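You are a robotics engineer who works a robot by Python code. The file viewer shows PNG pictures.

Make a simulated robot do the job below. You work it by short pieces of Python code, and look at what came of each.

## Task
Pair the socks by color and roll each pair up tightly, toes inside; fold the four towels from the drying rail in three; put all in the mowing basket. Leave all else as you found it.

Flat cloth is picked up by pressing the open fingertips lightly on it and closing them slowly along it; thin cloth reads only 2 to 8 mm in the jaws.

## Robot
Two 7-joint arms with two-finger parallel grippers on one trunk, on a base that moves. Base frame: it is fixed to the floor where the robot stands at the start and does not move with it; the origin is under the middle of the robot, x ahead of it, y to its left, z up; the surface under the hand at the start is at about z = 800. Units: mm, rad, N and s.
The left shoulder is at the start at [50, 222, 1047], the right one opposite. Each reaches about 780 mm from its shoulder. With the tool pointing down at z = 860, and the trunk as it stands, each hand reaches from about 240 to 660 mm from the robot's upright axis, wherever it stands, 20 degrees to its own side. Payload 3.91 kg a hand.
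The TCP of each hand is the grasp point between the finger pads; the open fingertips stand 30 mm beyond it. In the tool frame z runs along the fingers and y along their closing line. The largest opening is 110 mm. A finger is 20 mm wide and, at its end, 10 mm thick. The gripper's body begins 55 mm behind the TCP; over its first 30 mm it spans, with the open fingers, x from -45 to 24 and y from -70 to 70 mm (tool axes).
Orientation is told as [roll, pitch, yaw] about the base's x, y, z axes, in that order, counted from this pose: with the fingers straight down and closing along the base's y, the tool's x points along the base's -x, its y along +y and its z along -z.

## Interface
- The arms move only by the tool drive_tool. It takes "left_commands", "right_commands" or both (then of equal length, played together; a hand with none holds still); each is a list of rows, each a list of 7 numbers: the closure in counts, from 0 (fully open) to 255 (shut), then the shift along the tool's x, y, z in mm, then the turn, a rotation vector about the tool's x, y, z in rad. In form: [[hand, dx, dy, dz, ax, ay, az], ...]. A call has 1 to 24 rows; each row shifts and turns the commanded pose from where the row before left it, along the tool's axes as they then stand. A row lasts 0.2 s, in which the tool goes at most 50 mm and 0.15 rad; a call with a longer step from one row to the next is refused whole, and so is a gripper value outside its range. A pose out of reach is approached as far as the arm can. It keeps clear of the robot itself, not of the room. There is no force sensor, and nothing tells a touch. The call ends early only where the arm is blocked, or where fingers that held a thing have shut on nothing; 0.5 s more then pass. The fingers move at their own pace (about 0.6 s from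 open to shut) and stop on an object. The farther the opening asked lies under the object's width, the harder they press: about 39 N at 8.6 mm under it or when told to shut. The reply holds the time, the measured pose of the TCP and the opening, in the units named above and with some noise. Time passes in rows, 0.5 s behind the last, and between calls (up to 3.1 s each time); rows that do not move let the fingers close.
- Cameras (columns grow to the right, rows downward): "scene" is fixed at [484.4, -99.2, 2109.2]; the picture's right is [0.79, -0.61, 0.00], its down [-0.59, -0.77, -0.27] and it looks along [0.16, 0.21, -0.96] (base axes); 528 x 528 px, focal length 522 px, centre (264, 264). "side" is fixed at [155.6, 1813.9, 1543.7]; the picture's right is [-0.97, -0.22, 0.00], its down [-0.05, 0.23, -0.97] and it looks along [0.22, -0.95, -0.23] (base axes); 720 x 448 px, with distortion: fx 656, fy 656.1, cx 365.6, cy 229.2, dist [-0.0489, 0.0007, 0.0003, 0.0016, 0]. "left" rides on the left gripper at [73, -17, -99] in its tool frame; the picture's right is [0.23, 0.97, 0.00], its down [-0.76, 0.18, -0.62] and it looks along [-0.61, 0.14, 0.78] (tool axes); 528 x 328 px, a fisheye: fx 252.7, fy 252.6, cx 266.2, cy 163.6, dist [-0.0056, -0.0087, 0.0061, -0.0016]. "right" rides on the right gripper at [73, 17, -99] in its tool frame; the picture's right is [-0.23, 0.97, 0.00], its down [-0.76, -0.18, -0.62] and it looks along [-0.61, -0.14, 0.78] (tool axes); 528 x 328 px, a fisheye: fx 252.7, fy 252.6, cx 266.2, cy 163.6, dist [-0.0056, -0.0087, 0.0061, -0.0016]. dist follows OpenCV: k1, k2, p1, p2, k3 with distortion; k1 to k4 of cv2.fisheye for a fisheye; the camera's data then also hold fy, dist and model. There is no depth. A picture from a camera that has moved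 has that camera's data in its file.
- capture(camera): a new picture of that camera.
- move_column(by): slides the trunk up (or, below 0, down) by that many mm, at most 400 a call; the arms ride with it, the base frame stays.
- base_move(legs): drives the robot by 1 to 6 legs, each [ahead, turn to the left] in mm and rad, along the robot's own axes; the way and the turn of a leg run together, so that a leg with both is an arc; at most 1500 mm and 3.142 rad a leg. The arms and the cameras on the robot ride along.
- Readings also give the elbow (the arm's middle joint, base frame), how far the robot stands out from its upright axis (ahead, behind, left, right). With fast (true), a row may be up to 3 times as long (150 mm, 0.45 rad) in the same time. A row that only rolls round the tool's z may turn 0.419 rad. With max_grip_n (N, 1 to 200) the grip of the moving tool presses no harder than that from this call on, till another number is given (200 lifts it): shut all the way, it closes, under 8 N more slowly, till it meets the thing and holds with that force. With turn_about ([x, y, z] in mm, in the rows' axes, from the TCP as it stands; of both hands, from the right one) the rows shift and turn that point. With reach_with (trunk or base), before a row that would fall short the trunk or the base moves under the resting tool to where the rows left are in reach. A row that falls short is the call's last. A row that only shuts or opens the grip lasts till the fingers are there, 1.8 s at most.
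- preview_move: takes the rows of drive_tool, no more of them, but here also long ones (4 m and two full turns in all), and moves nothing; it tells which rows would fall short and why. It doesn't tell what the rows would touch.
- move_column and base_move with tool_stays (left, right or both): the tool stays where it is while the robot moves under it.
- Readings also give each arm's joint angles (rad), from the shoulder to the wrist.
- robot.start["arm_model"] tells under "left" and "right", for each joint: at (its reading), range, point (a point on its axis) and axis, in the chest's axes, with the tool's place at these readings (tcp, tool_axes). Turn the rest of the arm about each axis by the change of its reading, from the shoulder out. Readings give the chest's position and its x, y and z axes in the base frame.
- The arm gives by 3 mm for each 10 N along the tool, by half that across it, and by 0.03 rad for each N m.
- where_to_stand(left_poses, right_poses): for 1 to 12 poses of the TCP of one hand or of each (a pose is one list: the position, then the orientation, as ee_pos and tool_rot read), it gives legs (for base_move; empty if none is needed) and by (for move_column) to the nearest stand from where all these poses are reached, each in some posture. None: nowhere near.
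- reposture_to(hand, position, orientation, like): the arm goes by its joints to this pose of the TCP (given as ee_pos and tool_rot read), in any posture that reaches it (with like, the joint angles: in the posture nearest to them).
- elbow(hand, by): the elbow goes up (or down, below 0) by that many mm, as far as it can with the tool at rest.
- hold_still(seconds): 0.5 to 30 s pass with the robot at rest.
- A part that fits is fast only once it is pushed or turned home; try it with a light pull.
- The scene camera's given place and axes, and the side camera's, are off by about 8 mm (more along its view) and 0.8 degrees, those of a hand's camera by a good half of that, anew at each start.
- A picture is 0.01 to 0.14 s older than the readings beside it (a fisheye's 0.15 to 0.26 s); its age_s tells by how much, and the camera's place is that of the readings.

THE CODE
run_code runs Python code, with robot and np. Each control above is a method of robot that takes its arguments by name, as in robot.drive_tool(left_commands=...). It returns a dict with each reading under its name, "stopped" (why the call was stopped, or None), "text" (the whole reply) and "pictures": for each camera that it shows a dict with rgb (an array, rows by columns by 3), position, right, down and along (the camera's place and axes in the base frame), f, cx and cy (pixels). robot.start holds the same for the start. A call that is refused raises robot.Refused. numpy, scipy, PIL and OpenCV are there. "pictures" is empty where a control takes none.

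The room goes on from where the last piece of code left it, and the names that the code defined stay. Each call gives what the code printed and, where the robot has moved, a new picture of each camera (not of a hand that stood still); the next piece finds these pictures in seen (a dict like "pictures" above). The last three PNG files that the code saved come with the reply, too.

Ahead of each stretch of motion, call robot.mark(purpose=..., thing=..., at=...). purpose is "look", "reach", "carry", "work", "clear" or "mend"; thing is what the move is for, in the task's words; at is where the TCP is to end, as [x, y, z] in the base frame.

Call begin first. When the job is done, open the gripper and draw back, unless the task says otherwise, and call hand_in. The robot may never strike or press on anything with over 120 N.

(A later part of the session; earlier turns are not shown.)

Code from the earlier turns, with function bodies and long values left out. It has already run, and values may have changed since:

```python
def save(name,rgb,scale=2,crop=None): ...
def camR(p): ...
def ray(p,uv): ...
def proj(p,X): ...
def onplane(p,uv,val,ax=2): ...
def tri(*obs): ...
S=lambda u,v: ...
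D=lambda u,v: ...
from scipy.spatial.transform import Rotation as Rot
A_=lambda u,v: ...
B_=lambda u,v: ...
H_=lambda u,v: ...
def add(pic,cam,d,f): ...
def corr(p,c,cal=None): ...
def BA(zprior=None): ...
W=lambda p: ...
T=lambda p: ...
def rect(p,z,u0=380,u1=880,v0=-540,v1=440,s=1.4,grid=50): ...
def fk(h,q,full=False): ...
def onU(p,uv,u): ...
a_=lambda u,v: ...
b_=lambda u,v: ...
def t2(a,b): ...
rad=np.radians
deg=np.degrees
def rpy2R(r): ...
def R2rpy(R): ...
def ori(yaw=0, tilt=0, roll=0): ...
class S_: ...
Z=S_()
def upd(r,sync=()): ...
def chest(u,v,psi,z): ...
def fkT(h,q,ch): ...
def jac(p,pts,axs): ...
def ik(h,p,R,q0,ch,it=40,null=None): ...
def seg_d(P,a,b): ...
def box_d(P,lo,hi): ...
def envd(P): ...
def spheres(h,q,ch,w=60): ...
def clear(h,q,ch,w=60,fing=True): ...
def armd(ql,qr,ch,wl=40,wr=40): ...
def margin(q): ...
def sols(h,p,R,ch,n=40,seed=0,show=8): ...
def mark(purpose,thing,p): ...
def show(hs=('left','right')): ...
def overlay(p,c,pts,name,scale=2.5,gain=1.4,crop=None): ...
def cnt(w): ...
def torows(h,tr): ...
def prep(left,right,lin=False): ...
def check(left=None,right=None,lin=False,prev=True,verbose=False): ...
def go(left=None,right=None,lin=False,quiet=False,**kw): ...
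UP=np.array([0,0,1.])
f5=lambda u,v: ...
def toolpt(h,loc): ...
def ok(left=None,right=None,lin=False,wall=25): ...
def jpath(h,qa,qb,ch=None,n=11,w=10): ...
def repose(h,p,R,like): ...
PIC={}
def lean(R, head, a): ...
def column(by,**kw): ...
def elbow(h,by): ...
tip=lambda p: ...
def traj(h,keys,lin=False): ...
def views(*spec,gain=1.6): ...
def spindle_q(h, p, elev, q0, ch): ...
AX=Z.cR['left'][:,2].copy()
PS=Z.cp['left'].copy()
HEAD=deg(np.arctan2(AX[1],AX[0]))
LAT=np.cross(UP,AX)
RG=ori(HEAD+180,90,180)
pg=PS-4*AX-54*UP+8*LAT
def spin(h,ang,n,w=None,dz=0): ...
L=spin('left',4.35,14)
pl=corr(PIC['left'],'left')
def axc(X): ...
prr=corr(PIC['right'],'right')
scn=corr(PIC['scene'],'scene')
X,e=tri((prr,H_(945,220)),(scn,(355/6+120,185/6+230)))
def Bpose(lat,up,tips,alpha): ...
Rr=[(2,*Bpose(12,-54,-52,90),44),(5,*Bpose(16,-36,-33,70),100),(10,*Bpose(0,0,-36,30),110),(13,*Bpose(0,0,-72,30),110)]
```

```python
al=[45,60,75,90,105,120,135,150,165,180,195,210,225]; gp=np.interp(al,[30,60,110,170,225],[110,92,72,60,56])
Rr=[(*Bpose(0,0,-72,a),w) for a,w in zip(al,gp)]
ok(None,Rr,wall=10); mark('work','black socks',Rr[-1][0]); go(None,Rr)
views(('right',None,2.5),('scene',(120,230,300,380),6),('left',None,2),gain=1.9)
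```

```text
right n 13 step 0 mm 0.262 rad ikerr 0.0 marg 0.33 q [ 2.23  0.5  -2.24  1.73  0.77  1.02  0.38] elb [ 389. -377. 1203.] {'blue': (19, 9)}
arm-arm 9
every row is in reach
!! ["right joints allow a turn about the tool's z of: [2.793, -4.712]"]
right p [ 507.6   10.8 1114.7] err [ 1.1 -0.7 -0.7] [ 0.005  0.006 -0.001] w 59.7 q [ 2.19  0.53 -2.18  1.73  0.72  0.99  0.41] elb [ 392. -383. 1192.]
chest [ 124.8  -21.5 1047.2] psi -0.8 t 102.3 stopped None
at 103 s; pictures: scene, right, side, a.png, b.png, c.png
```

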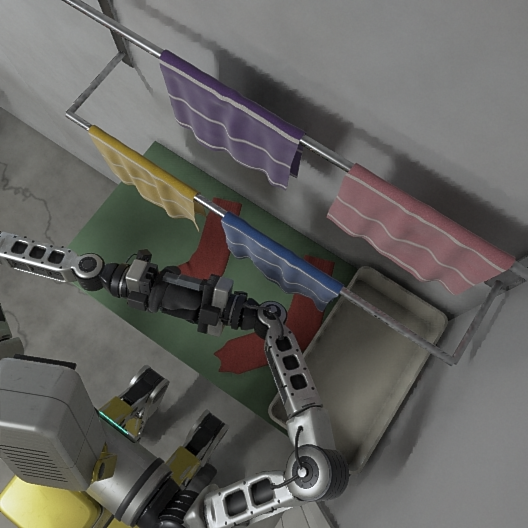

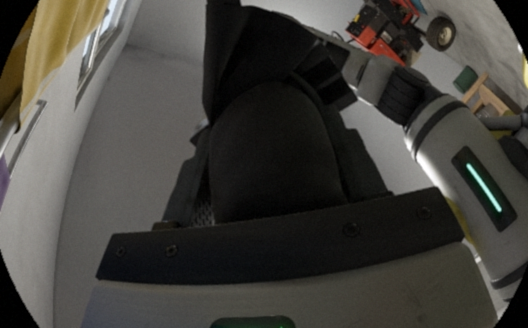

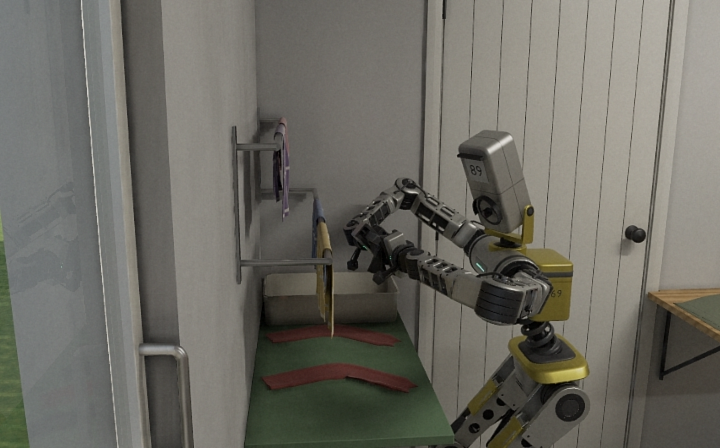

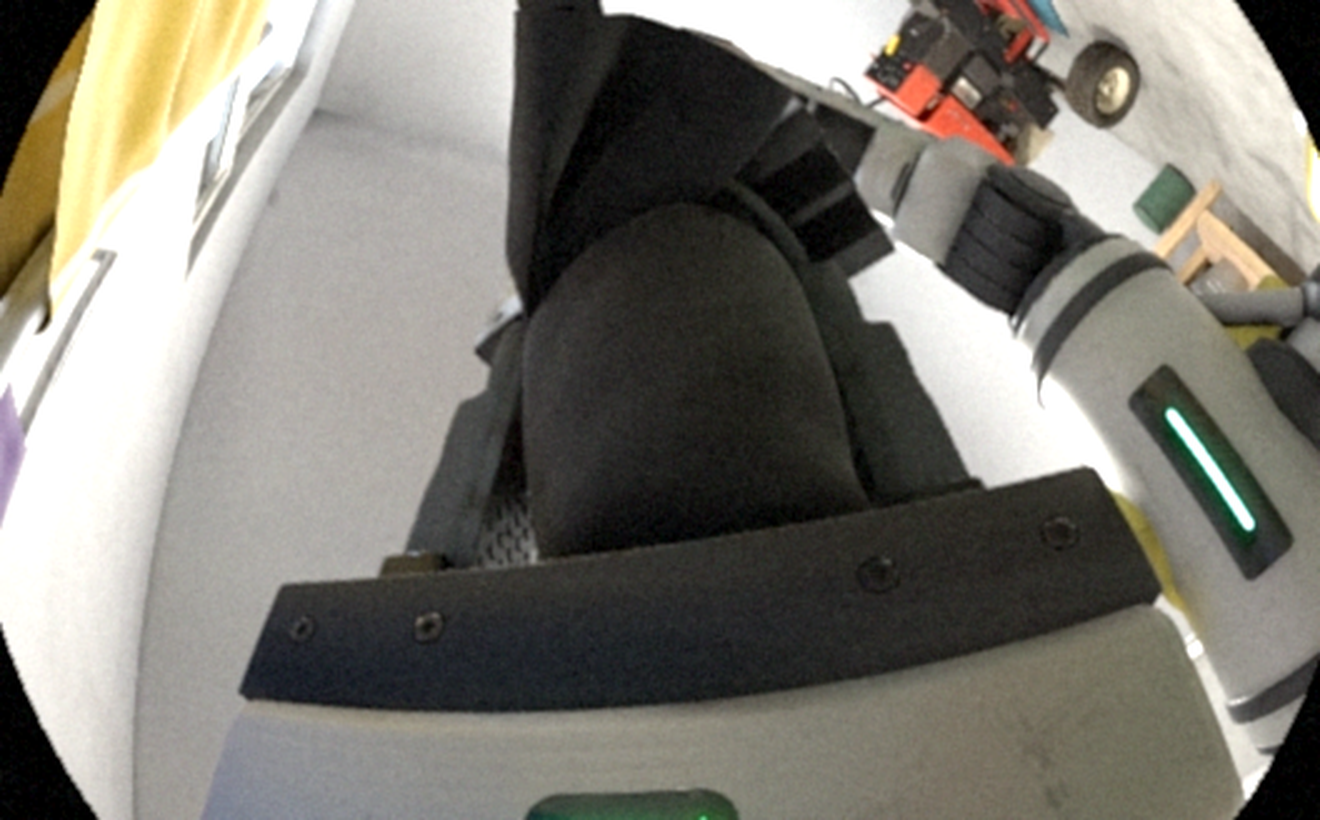

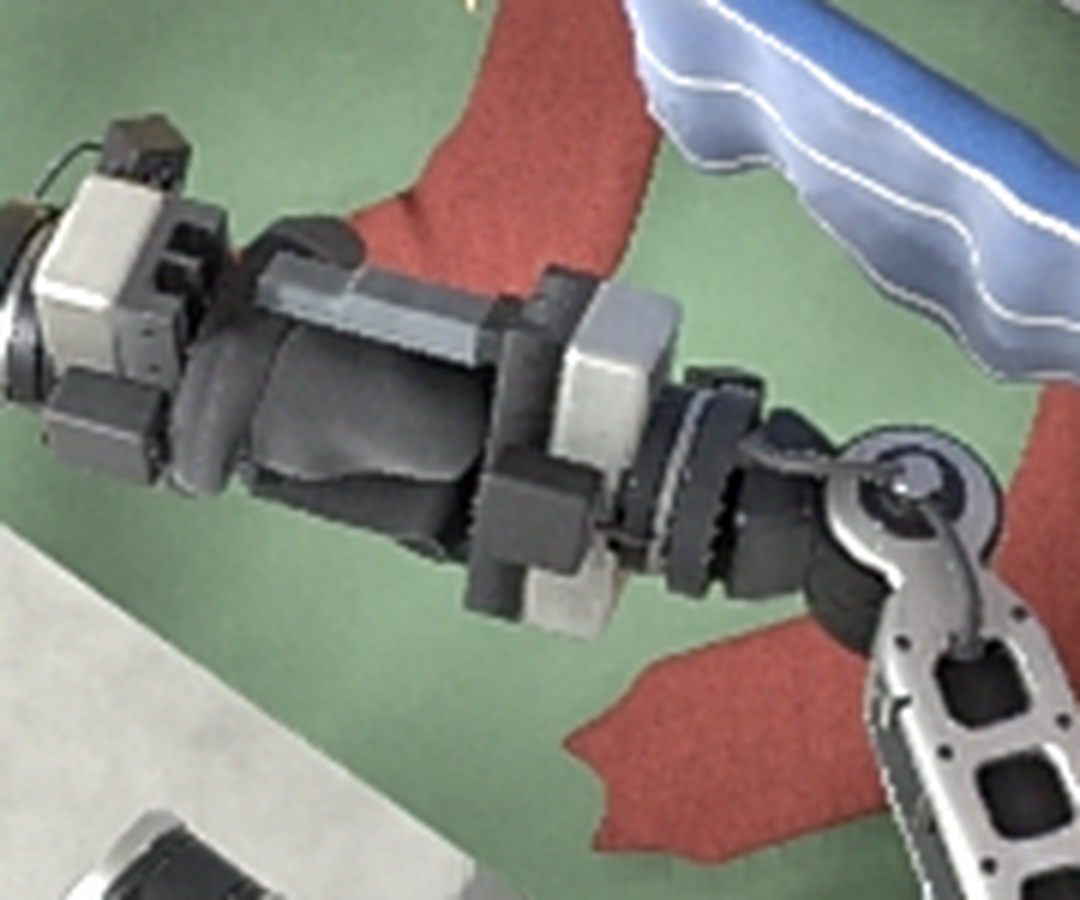

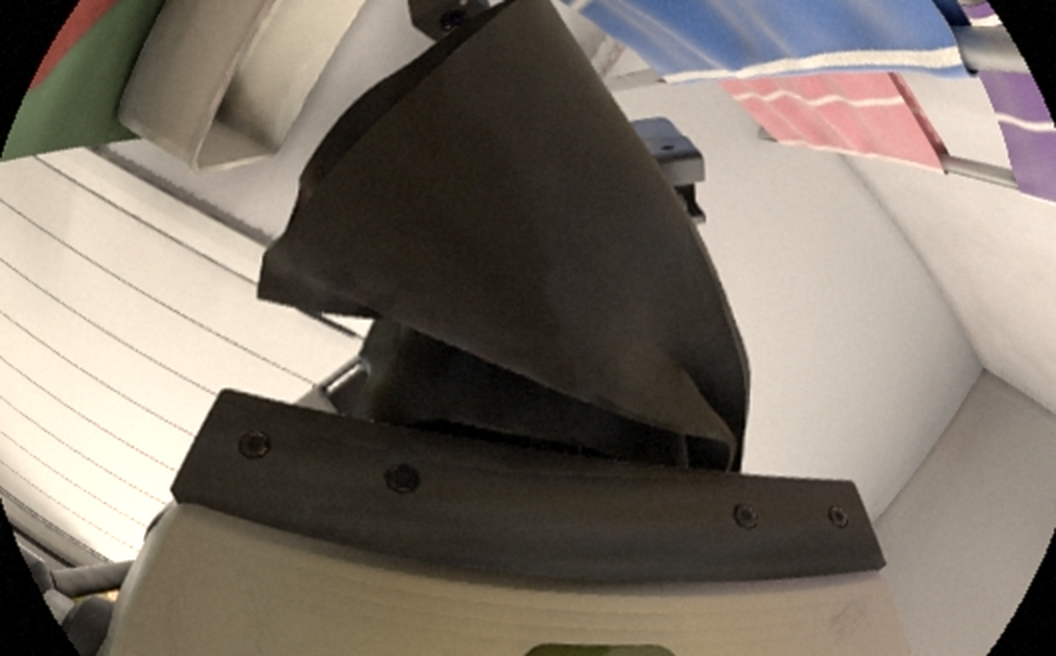

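```python
mark('mend','black socks',Bpose(0,0,25,225)[0])
go(None,[(2,*Bpose(0,0,-68,225),108),(6,*Bpose(0,0,5,215),110)],max_grip_n=200)
Rr=[(*Bpose(0,0,5,a),110) for a in np.linspace(215,90,9)[1:]]
L=spin('left',-7.0,20)
print(robot.preview_move(left_commands=torows('left',L))['text']); ok(None,Rr,wall=10)
go(L,Rr)
views(('right',None,2.5),('scene',(120,230,300,380),6),('side',(310,200,450,360),6),gain=1.9)
```

```text
!! ["right joints allow a turn about the tool's z of: [2.793, -4.538]"]
right p [ 532.8  -62.5 1114.6] err [ 1.2 -1.2 -0.7] [ 0.002  0.008 -0.002] w 108.7 q [ 2.13  0.7  -2.15  1.64  0.51  1.15  0.39] elb [ 378. -426. 1164.]
chest [ 124.7  -21.3 1046.7] psi -0.8 t 104.8 stopped None
every row is in reach
right n 8 step 0 mm 0.273 rad ikerr 0.0 marg 0.48 q [ 1.78  0.78 -1.63  1.65  0.11  1.06 -1.49] elb [ 389. -443. 1091.] {'rwall': (4, 8), 'rail': (21, 5), 'blue': (-6, 3)}
arm-arm 45
every row is in reach
Traceback (most recent call last):
  File "code49", line 6, in <module>
    print(robot.preview_move(left_commands=torows('left',L))['text']); ok(None,Rr,wall=10)
                                                                       ~~^^^^^^^^^^^^^^^^^
  File "code14", line 9, in ok
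    if c['rwall']<wall and c['rwall']<clear(h,Z.q[h],Z.chest,w)['rwall']-2 or c['rail']<8 or c['wall']<8 or c['urail']<8 or c['basket']<2 or e>3: raise RuntimeError('check %s row %d %s %s'%(h,i+1,e,c))
                                                                                                                                                  ^^^^^^^^^^^^^^^^^^^^^^^^^^^^^^^^^^^^^^^^^^^^^^^^^^^^^^^
RuntimeError: check right row 4 0.0005408860313046018 {'table': 242.89634083402962, 'wall': 196.35596864979414, 'rwall': 8.987862173092196, 'rail': 29.213886621726346, 'urail': 278.87849448872777, 'basket': 174.65493978405016, 'yellow': 143.03013431170154, 'blue': -3.6440313502058643, 'purple': 134.11063864976225, 'pink': 133.1907693485062}
at 105 s; pictures: scene, right, side
```

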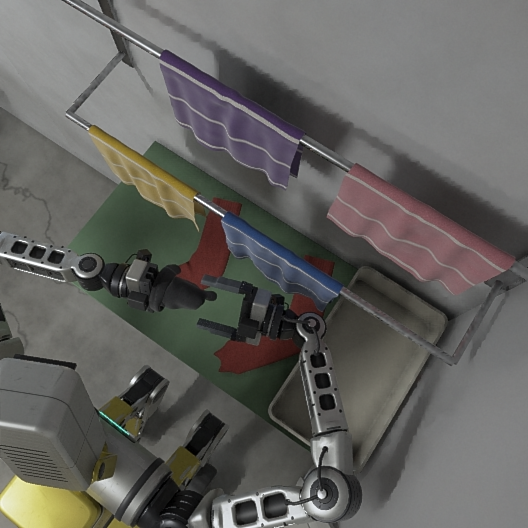

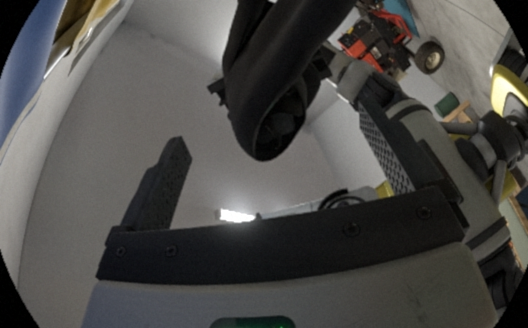

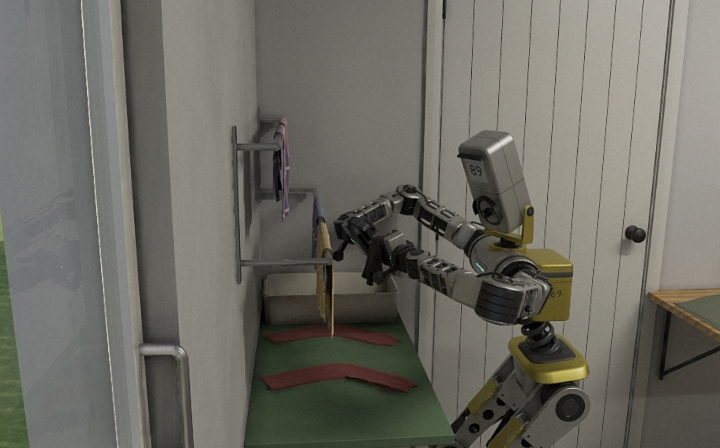

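```python
mark('mend','black socks',PS); go(spin('left',-7.6,21))
views(('right',None,2.5),('scene',(120,230,300,380),6),('side',(310,200,450,360),6),gain=1.9)
```

```text
!! ["left joints allow a turn about the tool's z of: [6.283, -3.84]"]
left p [ 509.8   -0.3 1115.5] err [-0.6 -0.4  0.1] [-0.001  0.007  0.003] w 4.2 q [ 1.97  1.04 -1.74  2.29  1.17 -0.01  0.77] elb [ 336.  446. 1109.]
chest [ 124.7  -21.5 1046.6] psi -0.8 t 110.7 stopped None
at 112 s; pictures: scene, left, side, a.png, b.png, c.png
```

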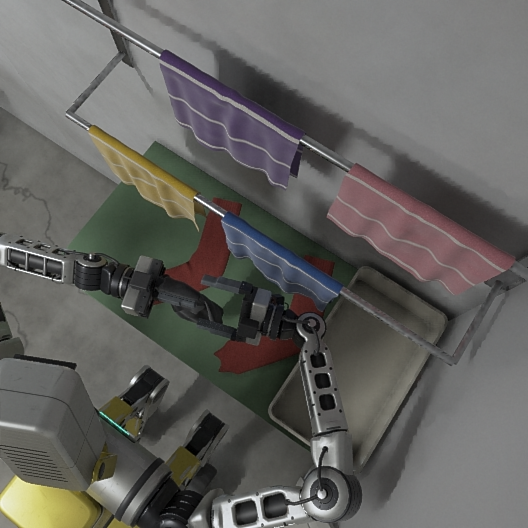

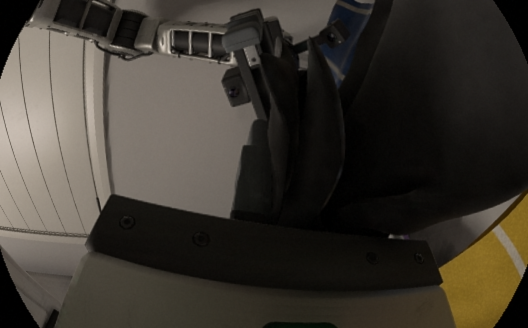

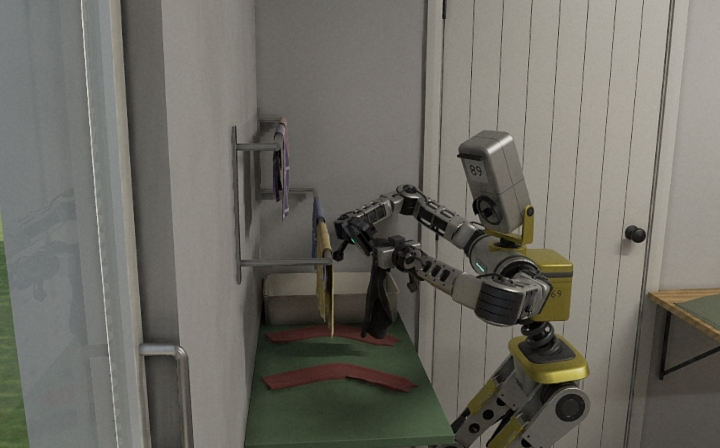

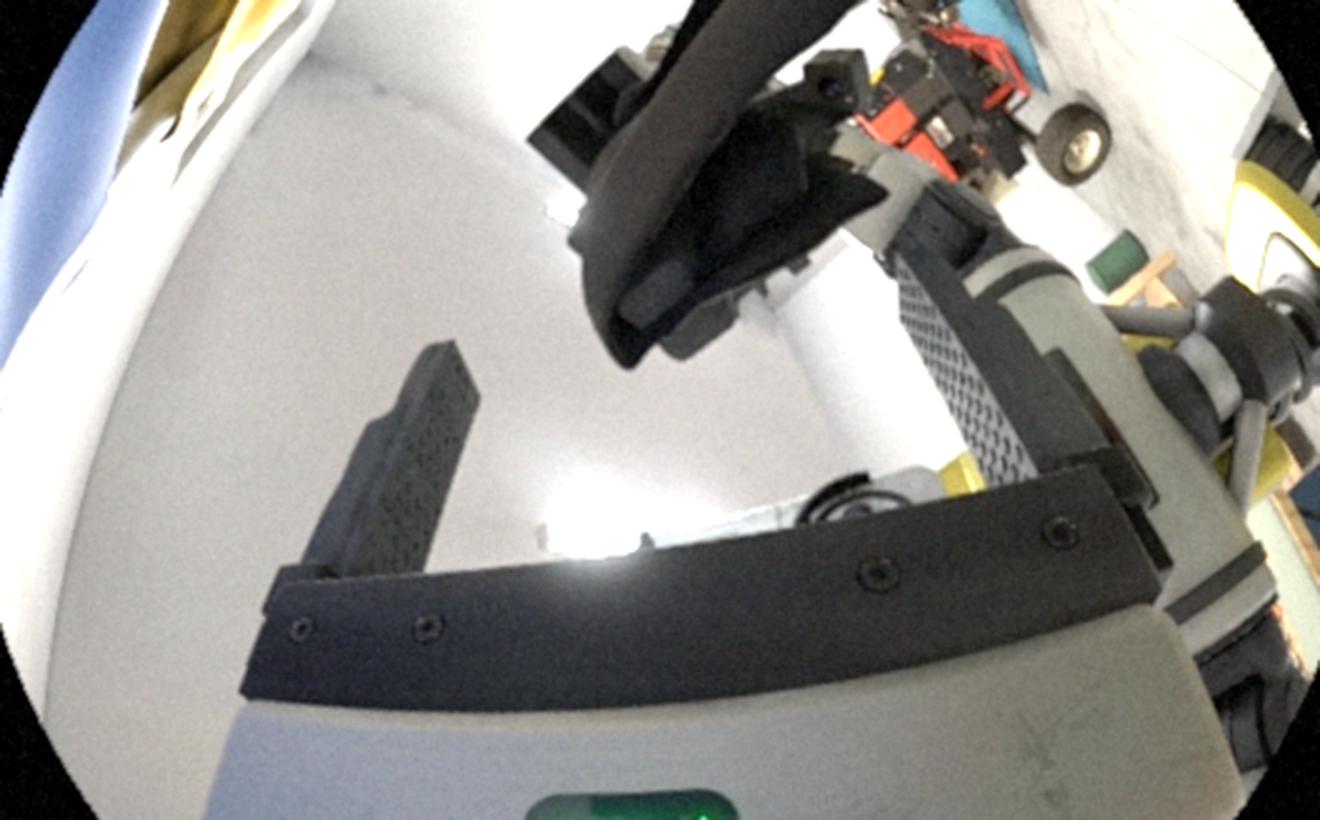

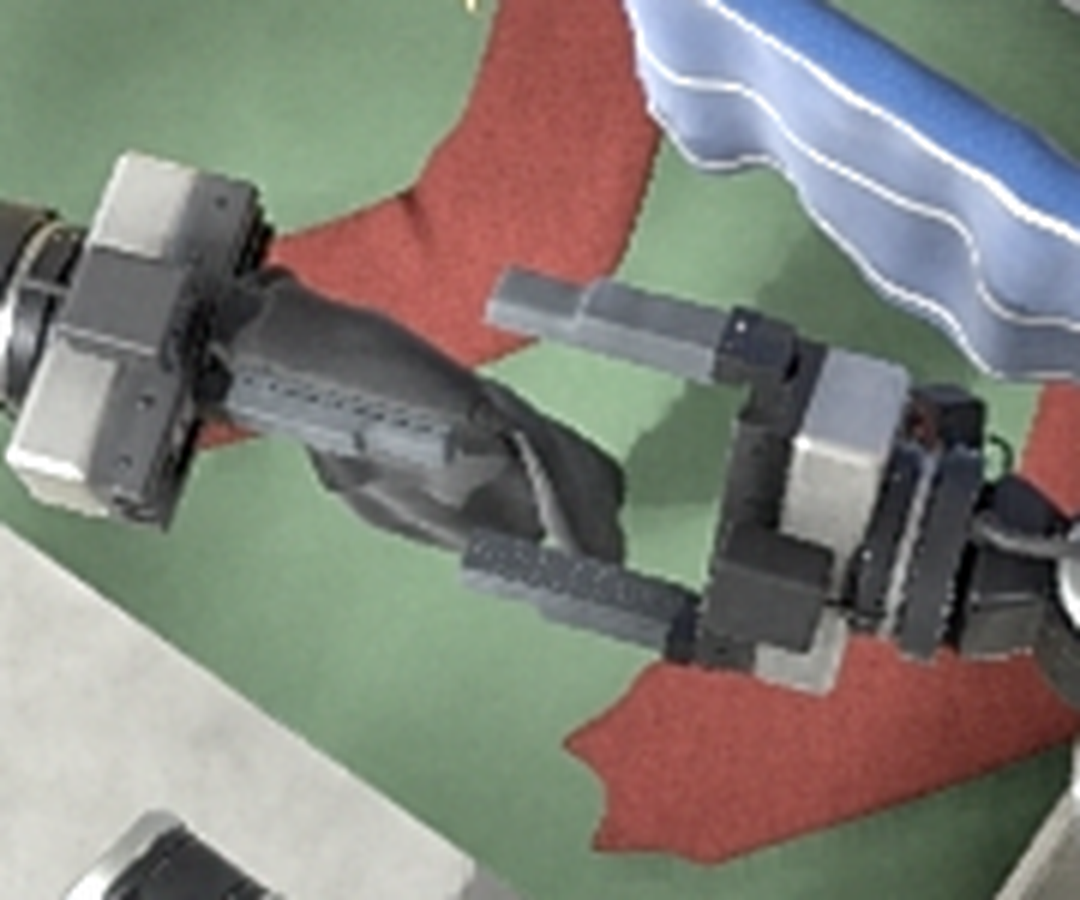

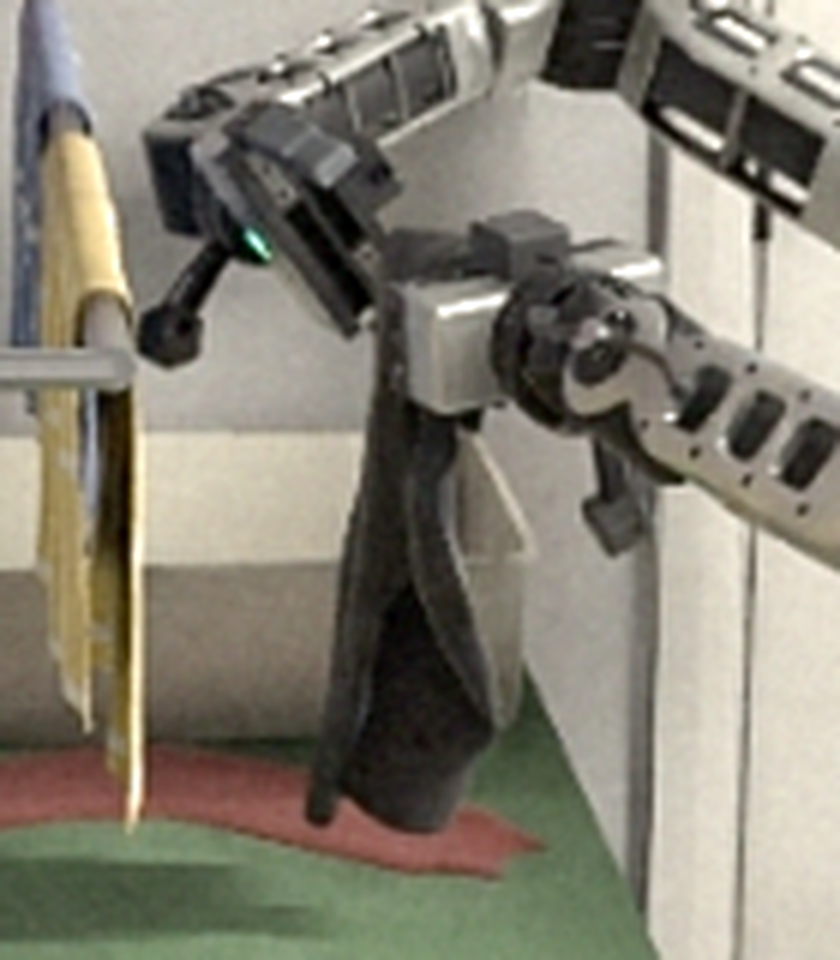

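```python
scn=corr(PIC['scene'],'scene'); sdn=corr(PIC['side'],'side')
s6=lambda u,v:(u/6+120-.5,v/6+230-.5); d6=lambda u,v:(u/6+310-.5,v/6+200-.5)
for nm,a in dict(c1=(622,470),c2=(622,560),e1=(515,430),e2=(565,545),e3=(320,455),e4=(385,520),e5=(460,545)).items():
    print(nm,[(axc(T(onplane(scn,s6(*a),z)[0])),((proj(sdn,onplane(scn,s6(*a),z))[0]+.5-[310,200])*6).round()) for z in(860,900,950)])
views(('left',None,2.5),('scene',(150,270,240,345),12),('side',(350,230,420,345),10),gain=2.8)
```

```text
c1 [(array([  19.,   42., -255.]), array([301., 800.])), (array([  25.,   36., -215.]), array([310., 713.])), (array([  31.,   27., -165.]), array([321., 603.]))]
c2 [(array([  30.,    7., -255.]), array([360., 781.])), (array([  35.,    2., -215.]), array([367., 695.])), (array([  41.,   -5., -165.]), array([376., 587.]))]
e1 [(array([ -27.,   47., -255.]), array([335., 837.])), (array([ -21.,   40., -215.]), array([343., 747.])), (array([ -13.,   32., -165.]), array([354., 633.]))]
e2 [(array([   6.,    7., -255.]), array([383., 799.])), (array([  11.,    1., -215.]), array([389., 711.])), (array([  18.,   -5., -165.]), array([398., 602.]))]
e3 [(array([-101.,   16., -255.]), array([470., 886.])), (array([ -92.,   10., -215.]), array([475., 791.])), (array([ -81.,    3., -165.]), array([480., 672.]))]
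e4 [(array([ -67.,   -2., -255.]), array([473., 852.])), (array([ -59.,   -8., -215.]), array([477., 760.])), (array([ -50.,  -14., -165.]), array([482., 645.]))]
e5 [(array([ -35.,   -4., -255.]), array([444., 826.])), (array([ -28.,   -9., -215.]), array([449., 736.])), (array([ -20.,  -16., -165.]), array([455., 624.]))]
at 112 s; pictures: a.png, b.png, c.png
```

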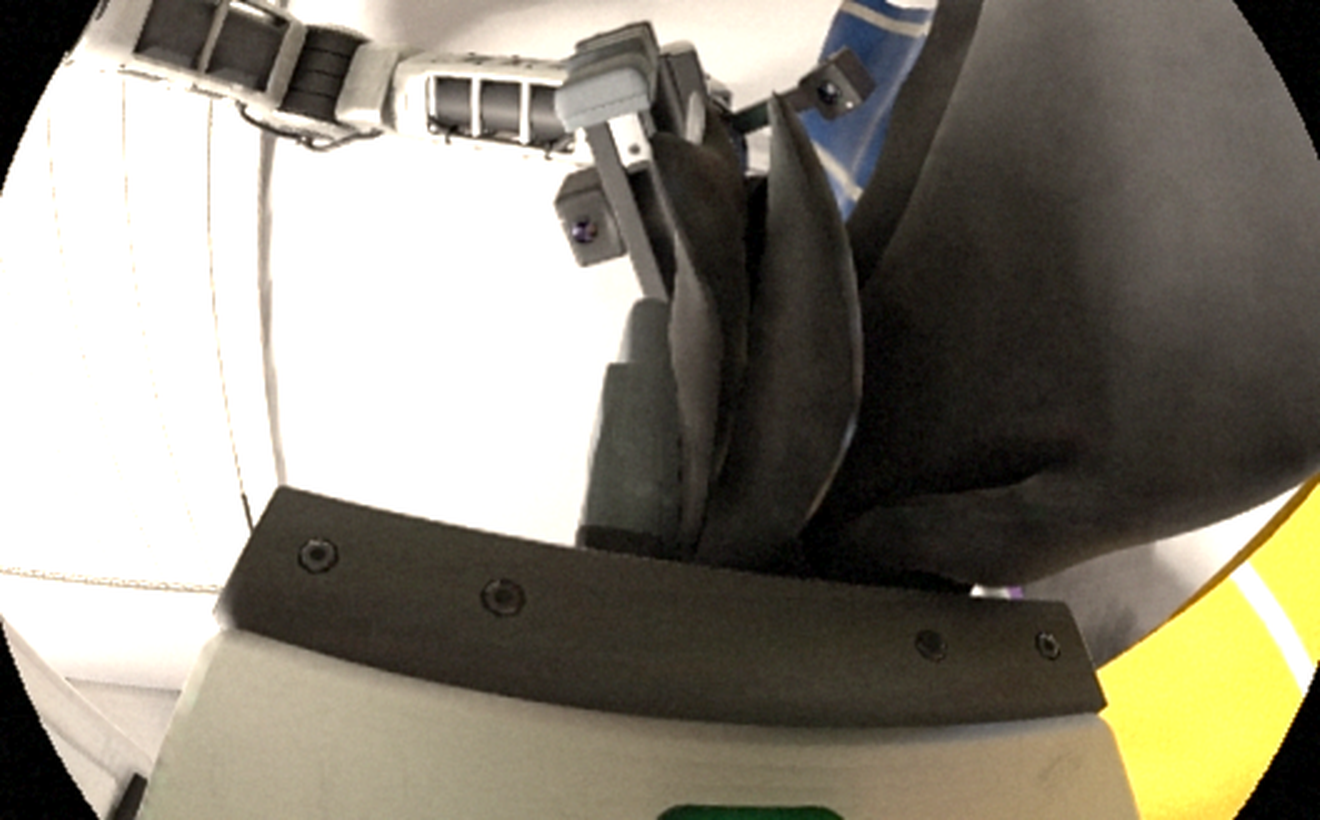

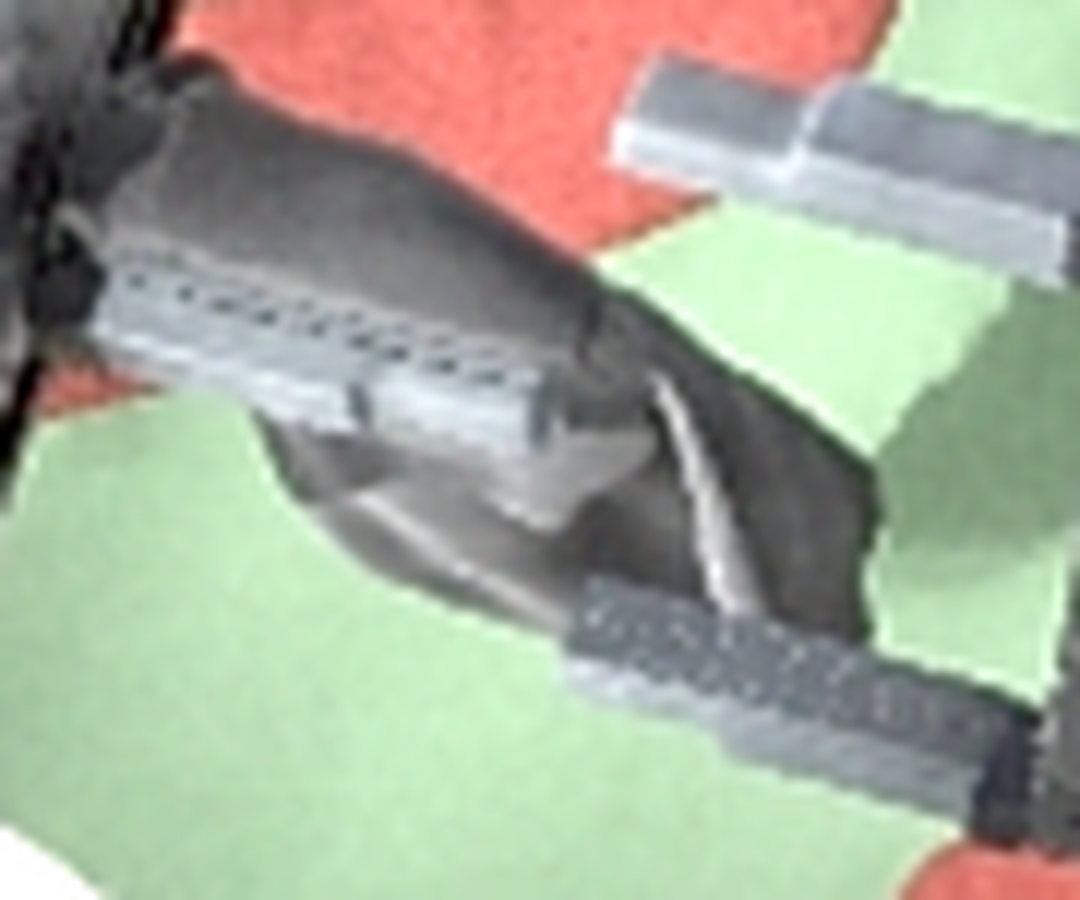

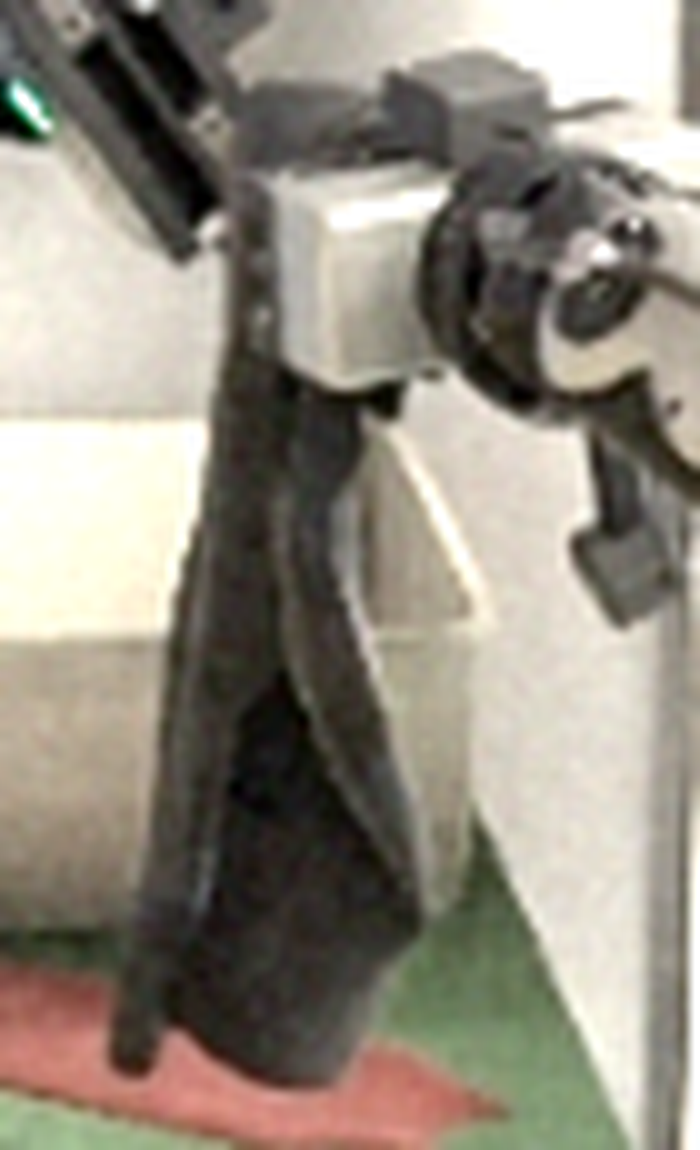

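```python
def spindle_path(h,p1,elev1,dphi,n,w=None):
    # move along the straight-wrist family while rolling by dphi about the tool z
    q=Z.q[h]; ch=Z.chest; p0=Z.cp[h]; R0_=Z.cR[h]; el0=deg(np.arcsin(R0_[2,2])); x=q[:4]; out=[]; Rp=R0_
    for i in range(1,n+1):
        s=i/n; s=s*s*(3-2*s); p=p0+(np.array(p1,float)-p0)*s
        x,e=spindle_q(h,p,el0+(elev1-el0)*s,x,ch); z=fkT(h,np.r_[x,0,0,0],ch)[1][:,2]
        ax=np.cross(Rp[:,2],z); Rp=Rot.from_rotvec(ax).as_matrix()@Rp@Rot.from_euler('z',dphi/n).as_matrix()
        out.append((p,Rp,Z.gw[h] if w is None else w))
    return out
L=spindle_path('left',[500,55,1125],0,-3.35,24)
AXn=L[-1][1][:,2]; print(deg(np.arctan2(AXn[1],AXn[0])))
def setframe(p,ax):
    global PS,AX,HEAD,LAT,RG
    PS=np.array(p,float); AX=np.array([ax[0],ax[1],0]); AX/=np.linalg.norm(AX); HEAD=deg(np.arctan2(AX[1],AX[0])); LAT=np.cross(UP,AX); RG=ori(HEAD+180,90,180)
setframe(L[-1][0],AXn)
Rr=[(6,Z.cp['right']+[-3,8,0],Z.cR['right']@Rot.from_euler('z',-.5).as_matrix(),110),(20,*Bpose(2,-30,22,92),110),(24,*Bpose(0,-52,-10,90),100),(28,*Bpose(0,-52,-74,90),90)]
L=L+[L[-1]]*4
check(L,Rr)
```

```text
-63.54979569630906
left n 28 step 4 mm 0.140 rad ikerr 0.1 marg 0.06 q [ 2.33  1.24 -2.05  2.39  2.8  -0.    2.55] elb [ 270.  474. 1118.] {}
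right n 28 step 19 mm 0.118 rad ikerr 0.1 marg 0.44 q [ 1.67  0.45 -1.61  1.63  0.09  0.87 -1.58] elb [ 446. -359. 1073.] {'rwall': (18, 6), 'rail': (19, 15), 'blue': (-11, 20)}
arm-arm 15
left hand would fall short: row 12, 13, 14 (row 12: the arm would meet the robot's body; short by 1.0 mm and 0.227 rad; another posture of the arm reaches the last pose; with reach_with the robot looks for a place from which the rows are in reach)
at 112 s; pictures: scene, side
```

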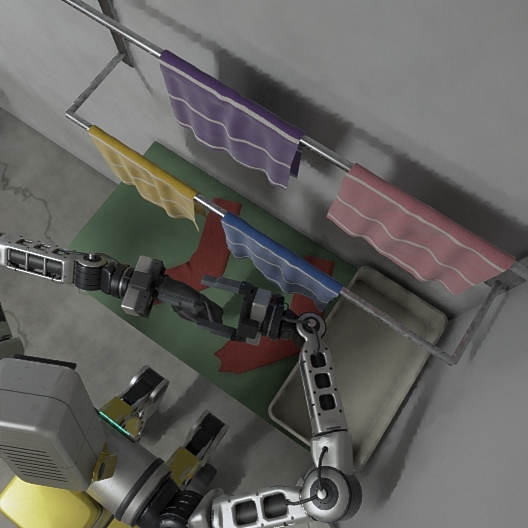

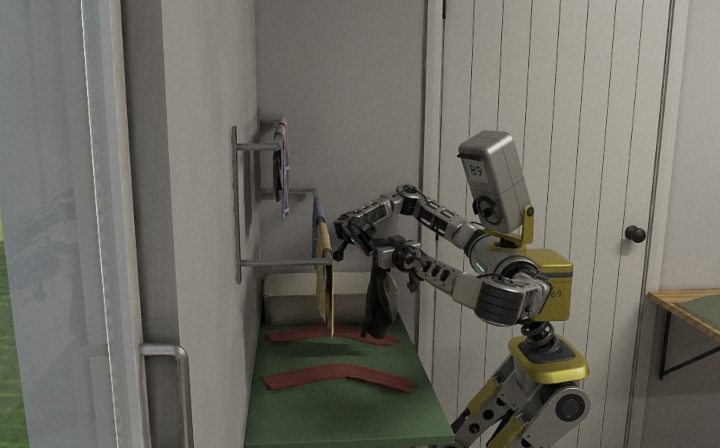

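```python
setframe(Z.cp['left'],Z.cR['left'][:,2])
L=spin('left',-3.35,14); L=L+[L[-1]]*10
Rr=[(4,*Bpose(-22,35,10,190),110),(16,*Bpose(-22,40,8,92),110),(20,*Bpose(-2,-10,-40,90),100),(24,*Bpose(4,-50,-75,90),90)]
ok(L,Rr,wall=14); mark('mend','black socks',Rr[-1][1]); go(L,Rr)
views(('right',None,2.5),('scene',(120,230,300,380),6),('side',(310,200,450,360),6),gain=1.9)
```

```text
left n 24 step 0 mm 0.239 rad ikerr 0.1 marg 0.10 q [ 1.98  1.05 -1.75  2.28  2.39 -0.01  2.89] elb [ 336.  445. 1109.] {}
right n 24 step 24 mm 0.143 rad ikerr 0.0 marg 0.44 q [ 1.68  0.64 -1.66  1.74  0.12  0.82 -1.62] elb [ 419. -409. 1073.] {'rwall': (-7, 16), 'rail': (26, 9), 'blue': (13, 7)}
arm-arm 12
every row is in reach
Traceback (most recent call last):
  File "code53", line 5, in <module>
    ok(L,Rr,wall=14); mark('mend','black socks',Rr[-1][1]); go(L,Rr)
    ~~^^^^^^^^^^^^^^
  File "code14", line 9, in ok
    if c['rwall']<wall and c['rwall']<clear(h,Z.q[h],Z.chest,w)['rwall']-2 or c['rail']<8 or c['wall']<8 or c['urail']<8 or c['basket']<2 or e>3: raise RuntimeError('check %s row %d %s %s'%(h,i+1,e,c))
                                                                                                                                                  ^^^^^^^^^^^^^^^^^^^^^^^^^^^^^^^^^^^^^^^^^^^^^^^^^^^^^^^
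RuntimeError: check right row 2 0.0002679667881242342 {'table': 265.46826531525244, 'wall': 218.16582103664598, 'rwall': 10.794147320396348, 'rail': 50.576619546438536, 'urail': 284.9488453973401, 'basket': 194.05245621151514, 'yellow': 159.85321982182668, 'blue': 18.16582103664598, 'purple': 181.52472344172648, 'pink': 155.68983217535745}
at 112 s; pictures: scene, side
```

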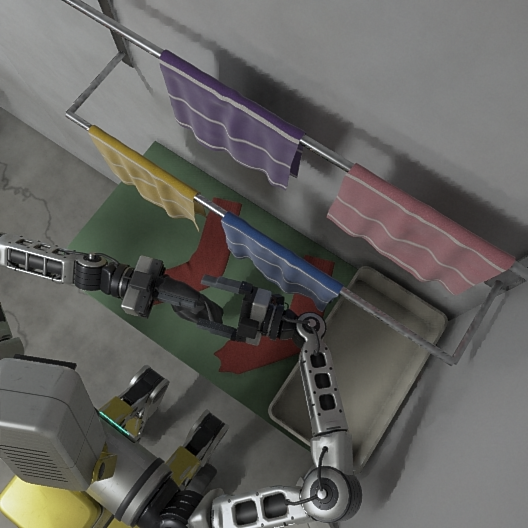

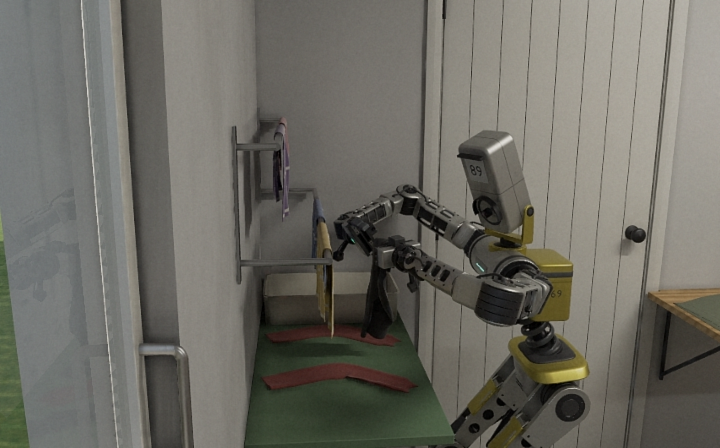

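```python
Rr=[(4,*Bpose(0,85,-5,200),110),(7,*Bpose(0,112,-50,178),110),(18,*Bpose(0,85,-62,90),106),(24,*Bpose(4,-50,-75,90),90)]
ok(L,Rr,wall=14); mark('mend','black socks',Rr[-1][1]); go(L,Rr)
views(('right',None,2.5),('scene',(120,230,300,380),6),('side',(310,200,450,360),6),gain=1.9)
```

```text
left n 24 step 0 mm 0.239 rad ikerr 0.1 marg 0.10 q [ 1.98  1.05 -1.75  2.28  2.39 -0.01  2.89] elb [ 336.  445. 1109.] {}
right n 24 step 30 mm 0.140 rad ikerr 0.0 marg 0.44 q [ 1.66  0.64 -1.62  1.74  0.08  0.82 -1.58] elb [ 419. -409. 1067.] {'rwall': (23, 1), 'rail': (17, 5), 'blue': (8, 5)}
arm-arm 8
every row is in reach
!! ["left joints allow a turn about the tool's z of: [6.283, -0.524]", "right joints allow a turn about the tool's z of: [5.236, -2.269]"]
left p [ 509.9   -0.1 1115.2] err [-0.5 -0.2 -0.2] [ 0.001 -0.002 -0.003] w 4.2 q [ 1.98  1.04 -1.75  2.28  2.7  -0.    2.58] elb [ 335.  446. 1110.]
right p [ 509.9   14.9 1064.3] err [ 0.6 -0.8 -1.1] [0.004 0.006 0.001] w 89.7 q [ 1.65  0.64 -1.62  1.74  0.08  0.82 -1.59] elb [ 419. -410. 1065.]
chest [ 124.7  -21.5 1046.8] psi -0.8 t 117.6 stopped None
at 118 s; pictures: scene, right, left, side, a.png, b.png, c.png
```

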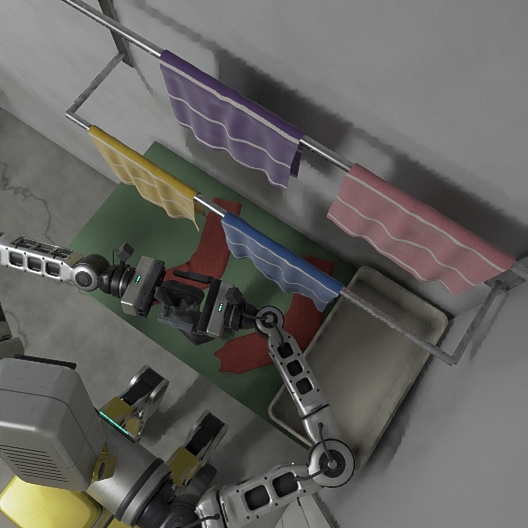

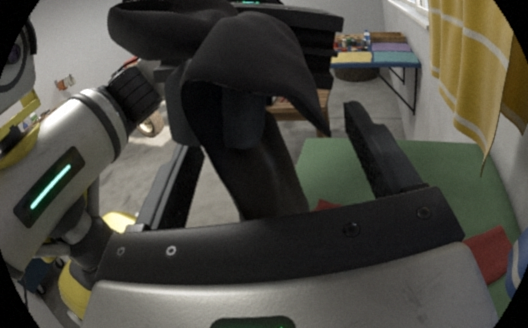

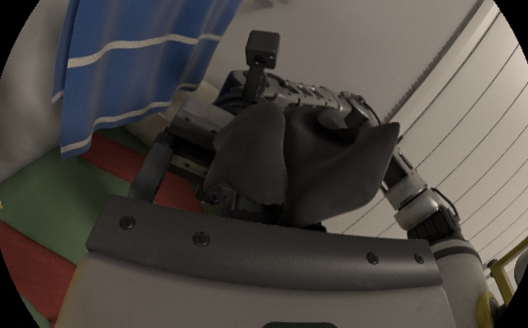

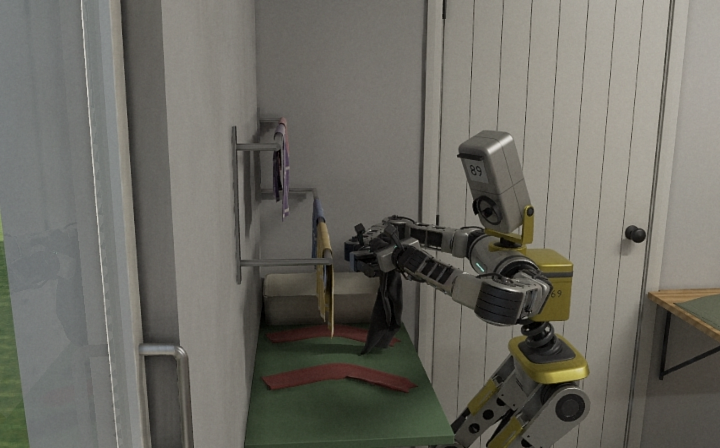

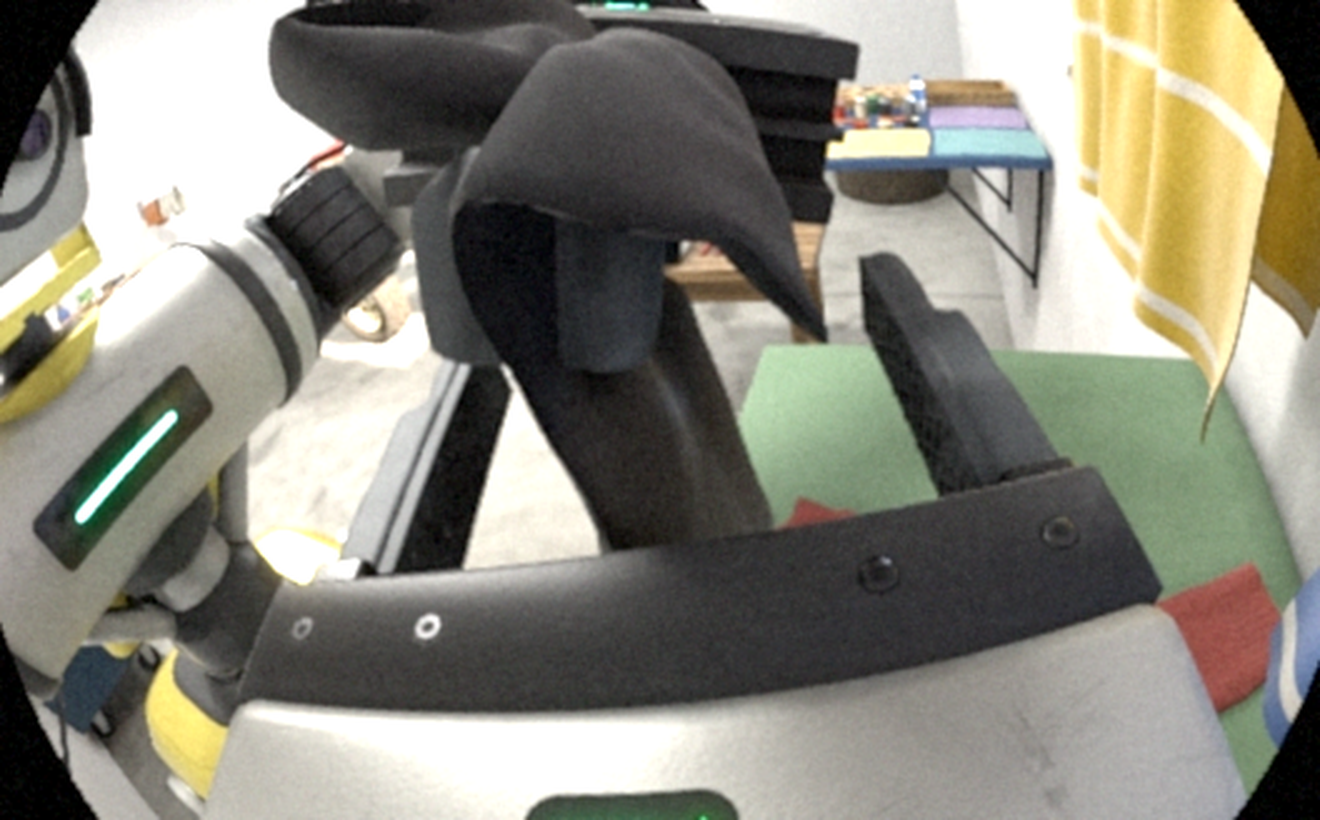

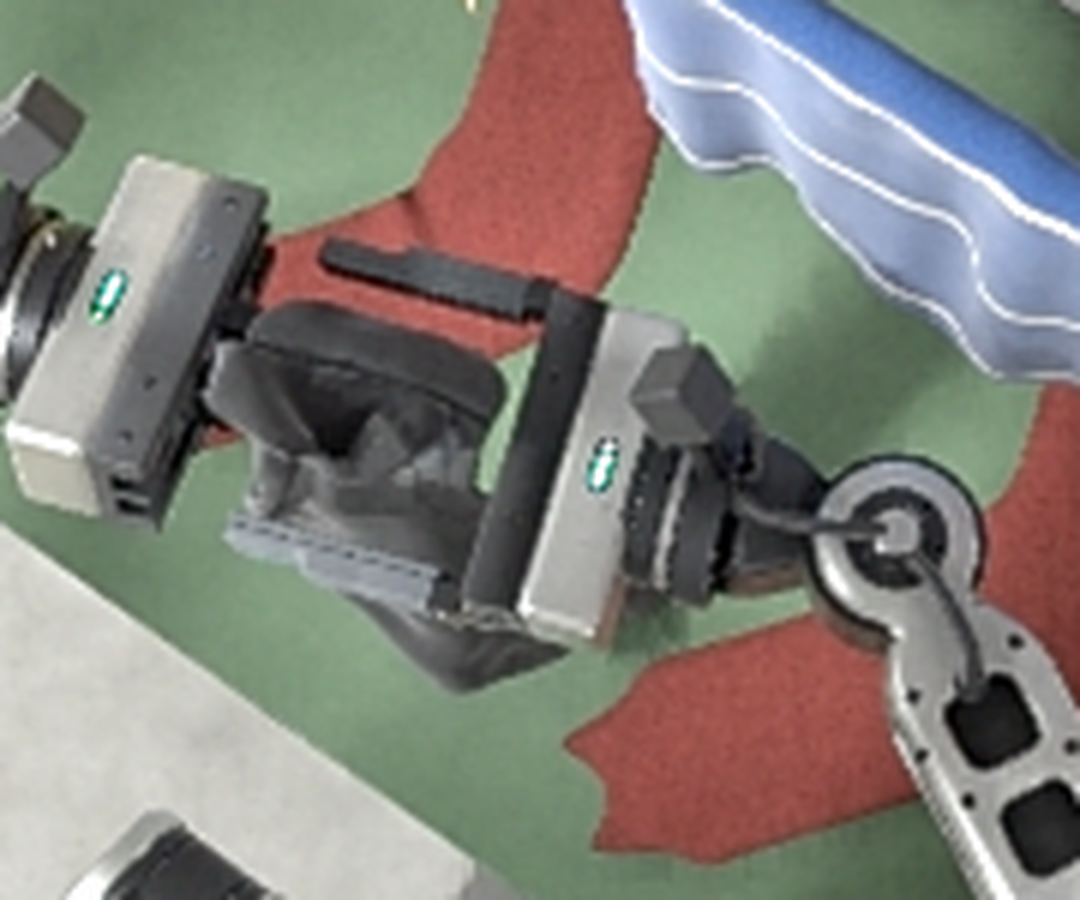

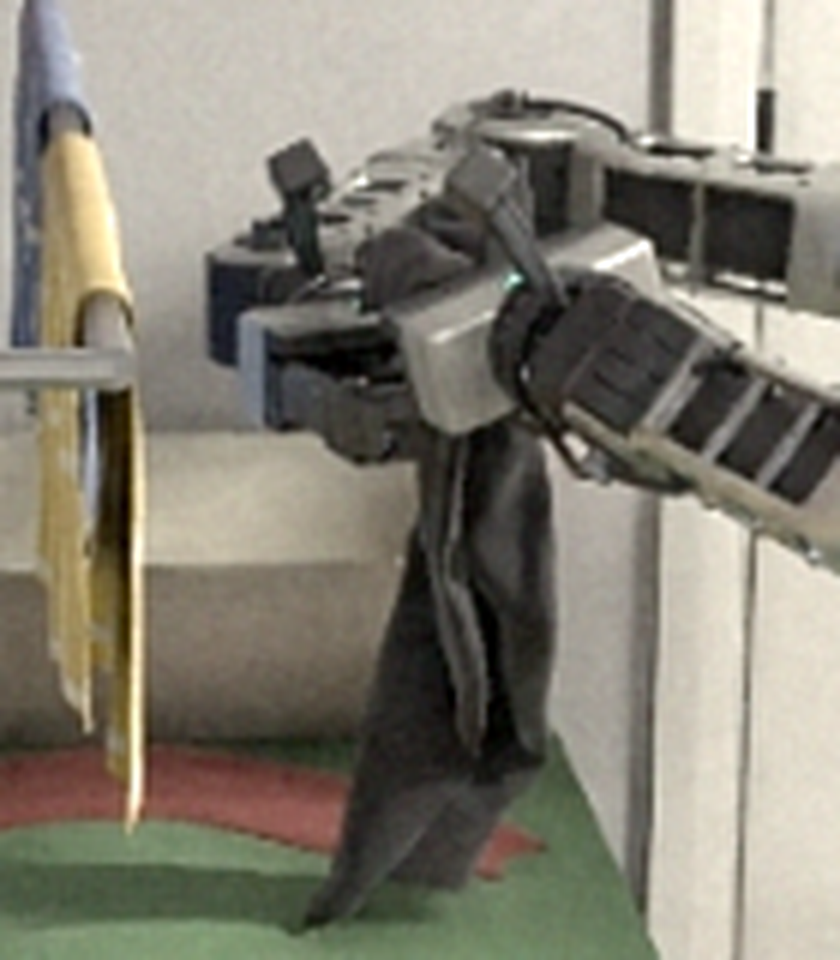

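```python
mark('mend','black socks',Z.cp['right']+25*AX)
go(None,[(4,None,None,0),(5,None,None,0)],lin=True)
Rw=Rot.from_rotvec(-LAT*rad(9)).as_matrix(); c0=PS-10*AX
p1=c0+Rw@(Z.cp['right']-c0)+24*AX; R1=Rw@Z.cR['right']
go([(2,None,None,18),(6,None,None,18),(9,None,None,0),(10,None,None,0)],[(2,None,None,0),(6,p1,R1,0),(10,p1,R1,0)],lin=True)
go(None,[(2,p1,R1,14),(5,*Bpose(10,-56,-56,90),14),(7,None,None,8)],max_grip_n=1.5)
views(('right',None,2.5),('scene',(120,230,300,380),6),('side',(310,200,450,360),6),gain=1.9)
```

```text
!! ["right joints allow a turn about the tool's z of: [5.236, -2.269]"]
right p [ 509.2   14.9 1064.7] err [-0.1 -0.8 -0.7] [0.004 0.005 0.005] w 4.6 q [ 1.65  0.64 -1.62  1.74  0.08  0.82 -1.58] elb [ 419. -410. 1065.]
chest [ 124.7  -21.5 1046.8] psi -0.8 t 124.8 stopped None
!! ["left joints allow a turn about the tool's z of: [6.283, -0.524]", "right joints allow a turn about the tool's z of: [5.061, -2.269]"]
left p [ 510.6    0.1 1114.9] err [ 0.2 -0.1 -0.5] [-0.003  0.002 -0.003] w 4.2 q [ 1.97  1.04 -1.74  2.28  2.7  -0.    2.58] elb [ 336.  446. 1108.]
right p [ 520.5  -15.  1064.9] err [ 0.8 -0.5 -0.3] [0.004 0.005 0.004] w 4.6 q [ 1.78  0.69 -1.69  1.7  -0.02  0.93 -1.47] elb [ 408. -421. 1094.]
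chest [ 124.7  -21.5 1046.8] psi -0.8 t 132.7 stopped None
!! ["right joints allow a turn about the tool's z of: [5.236, -2.269]"]
right p [ 522.    -1.3 1058.8] err [ 0.9 -1.  -0.6] [ 0.004  0.005 -0.004] w 8.4 q [ 1.62  0.67 -1.61  1.7   0.06  0.88 -1.58] elb [ 415. -415. 1059.]
chest [ 124.7  -21.5 1046.8] psi -0.8 t 136.0 stopped None
at 137 s; pictures: scene, right, side, a.png, b.png, c.png
```

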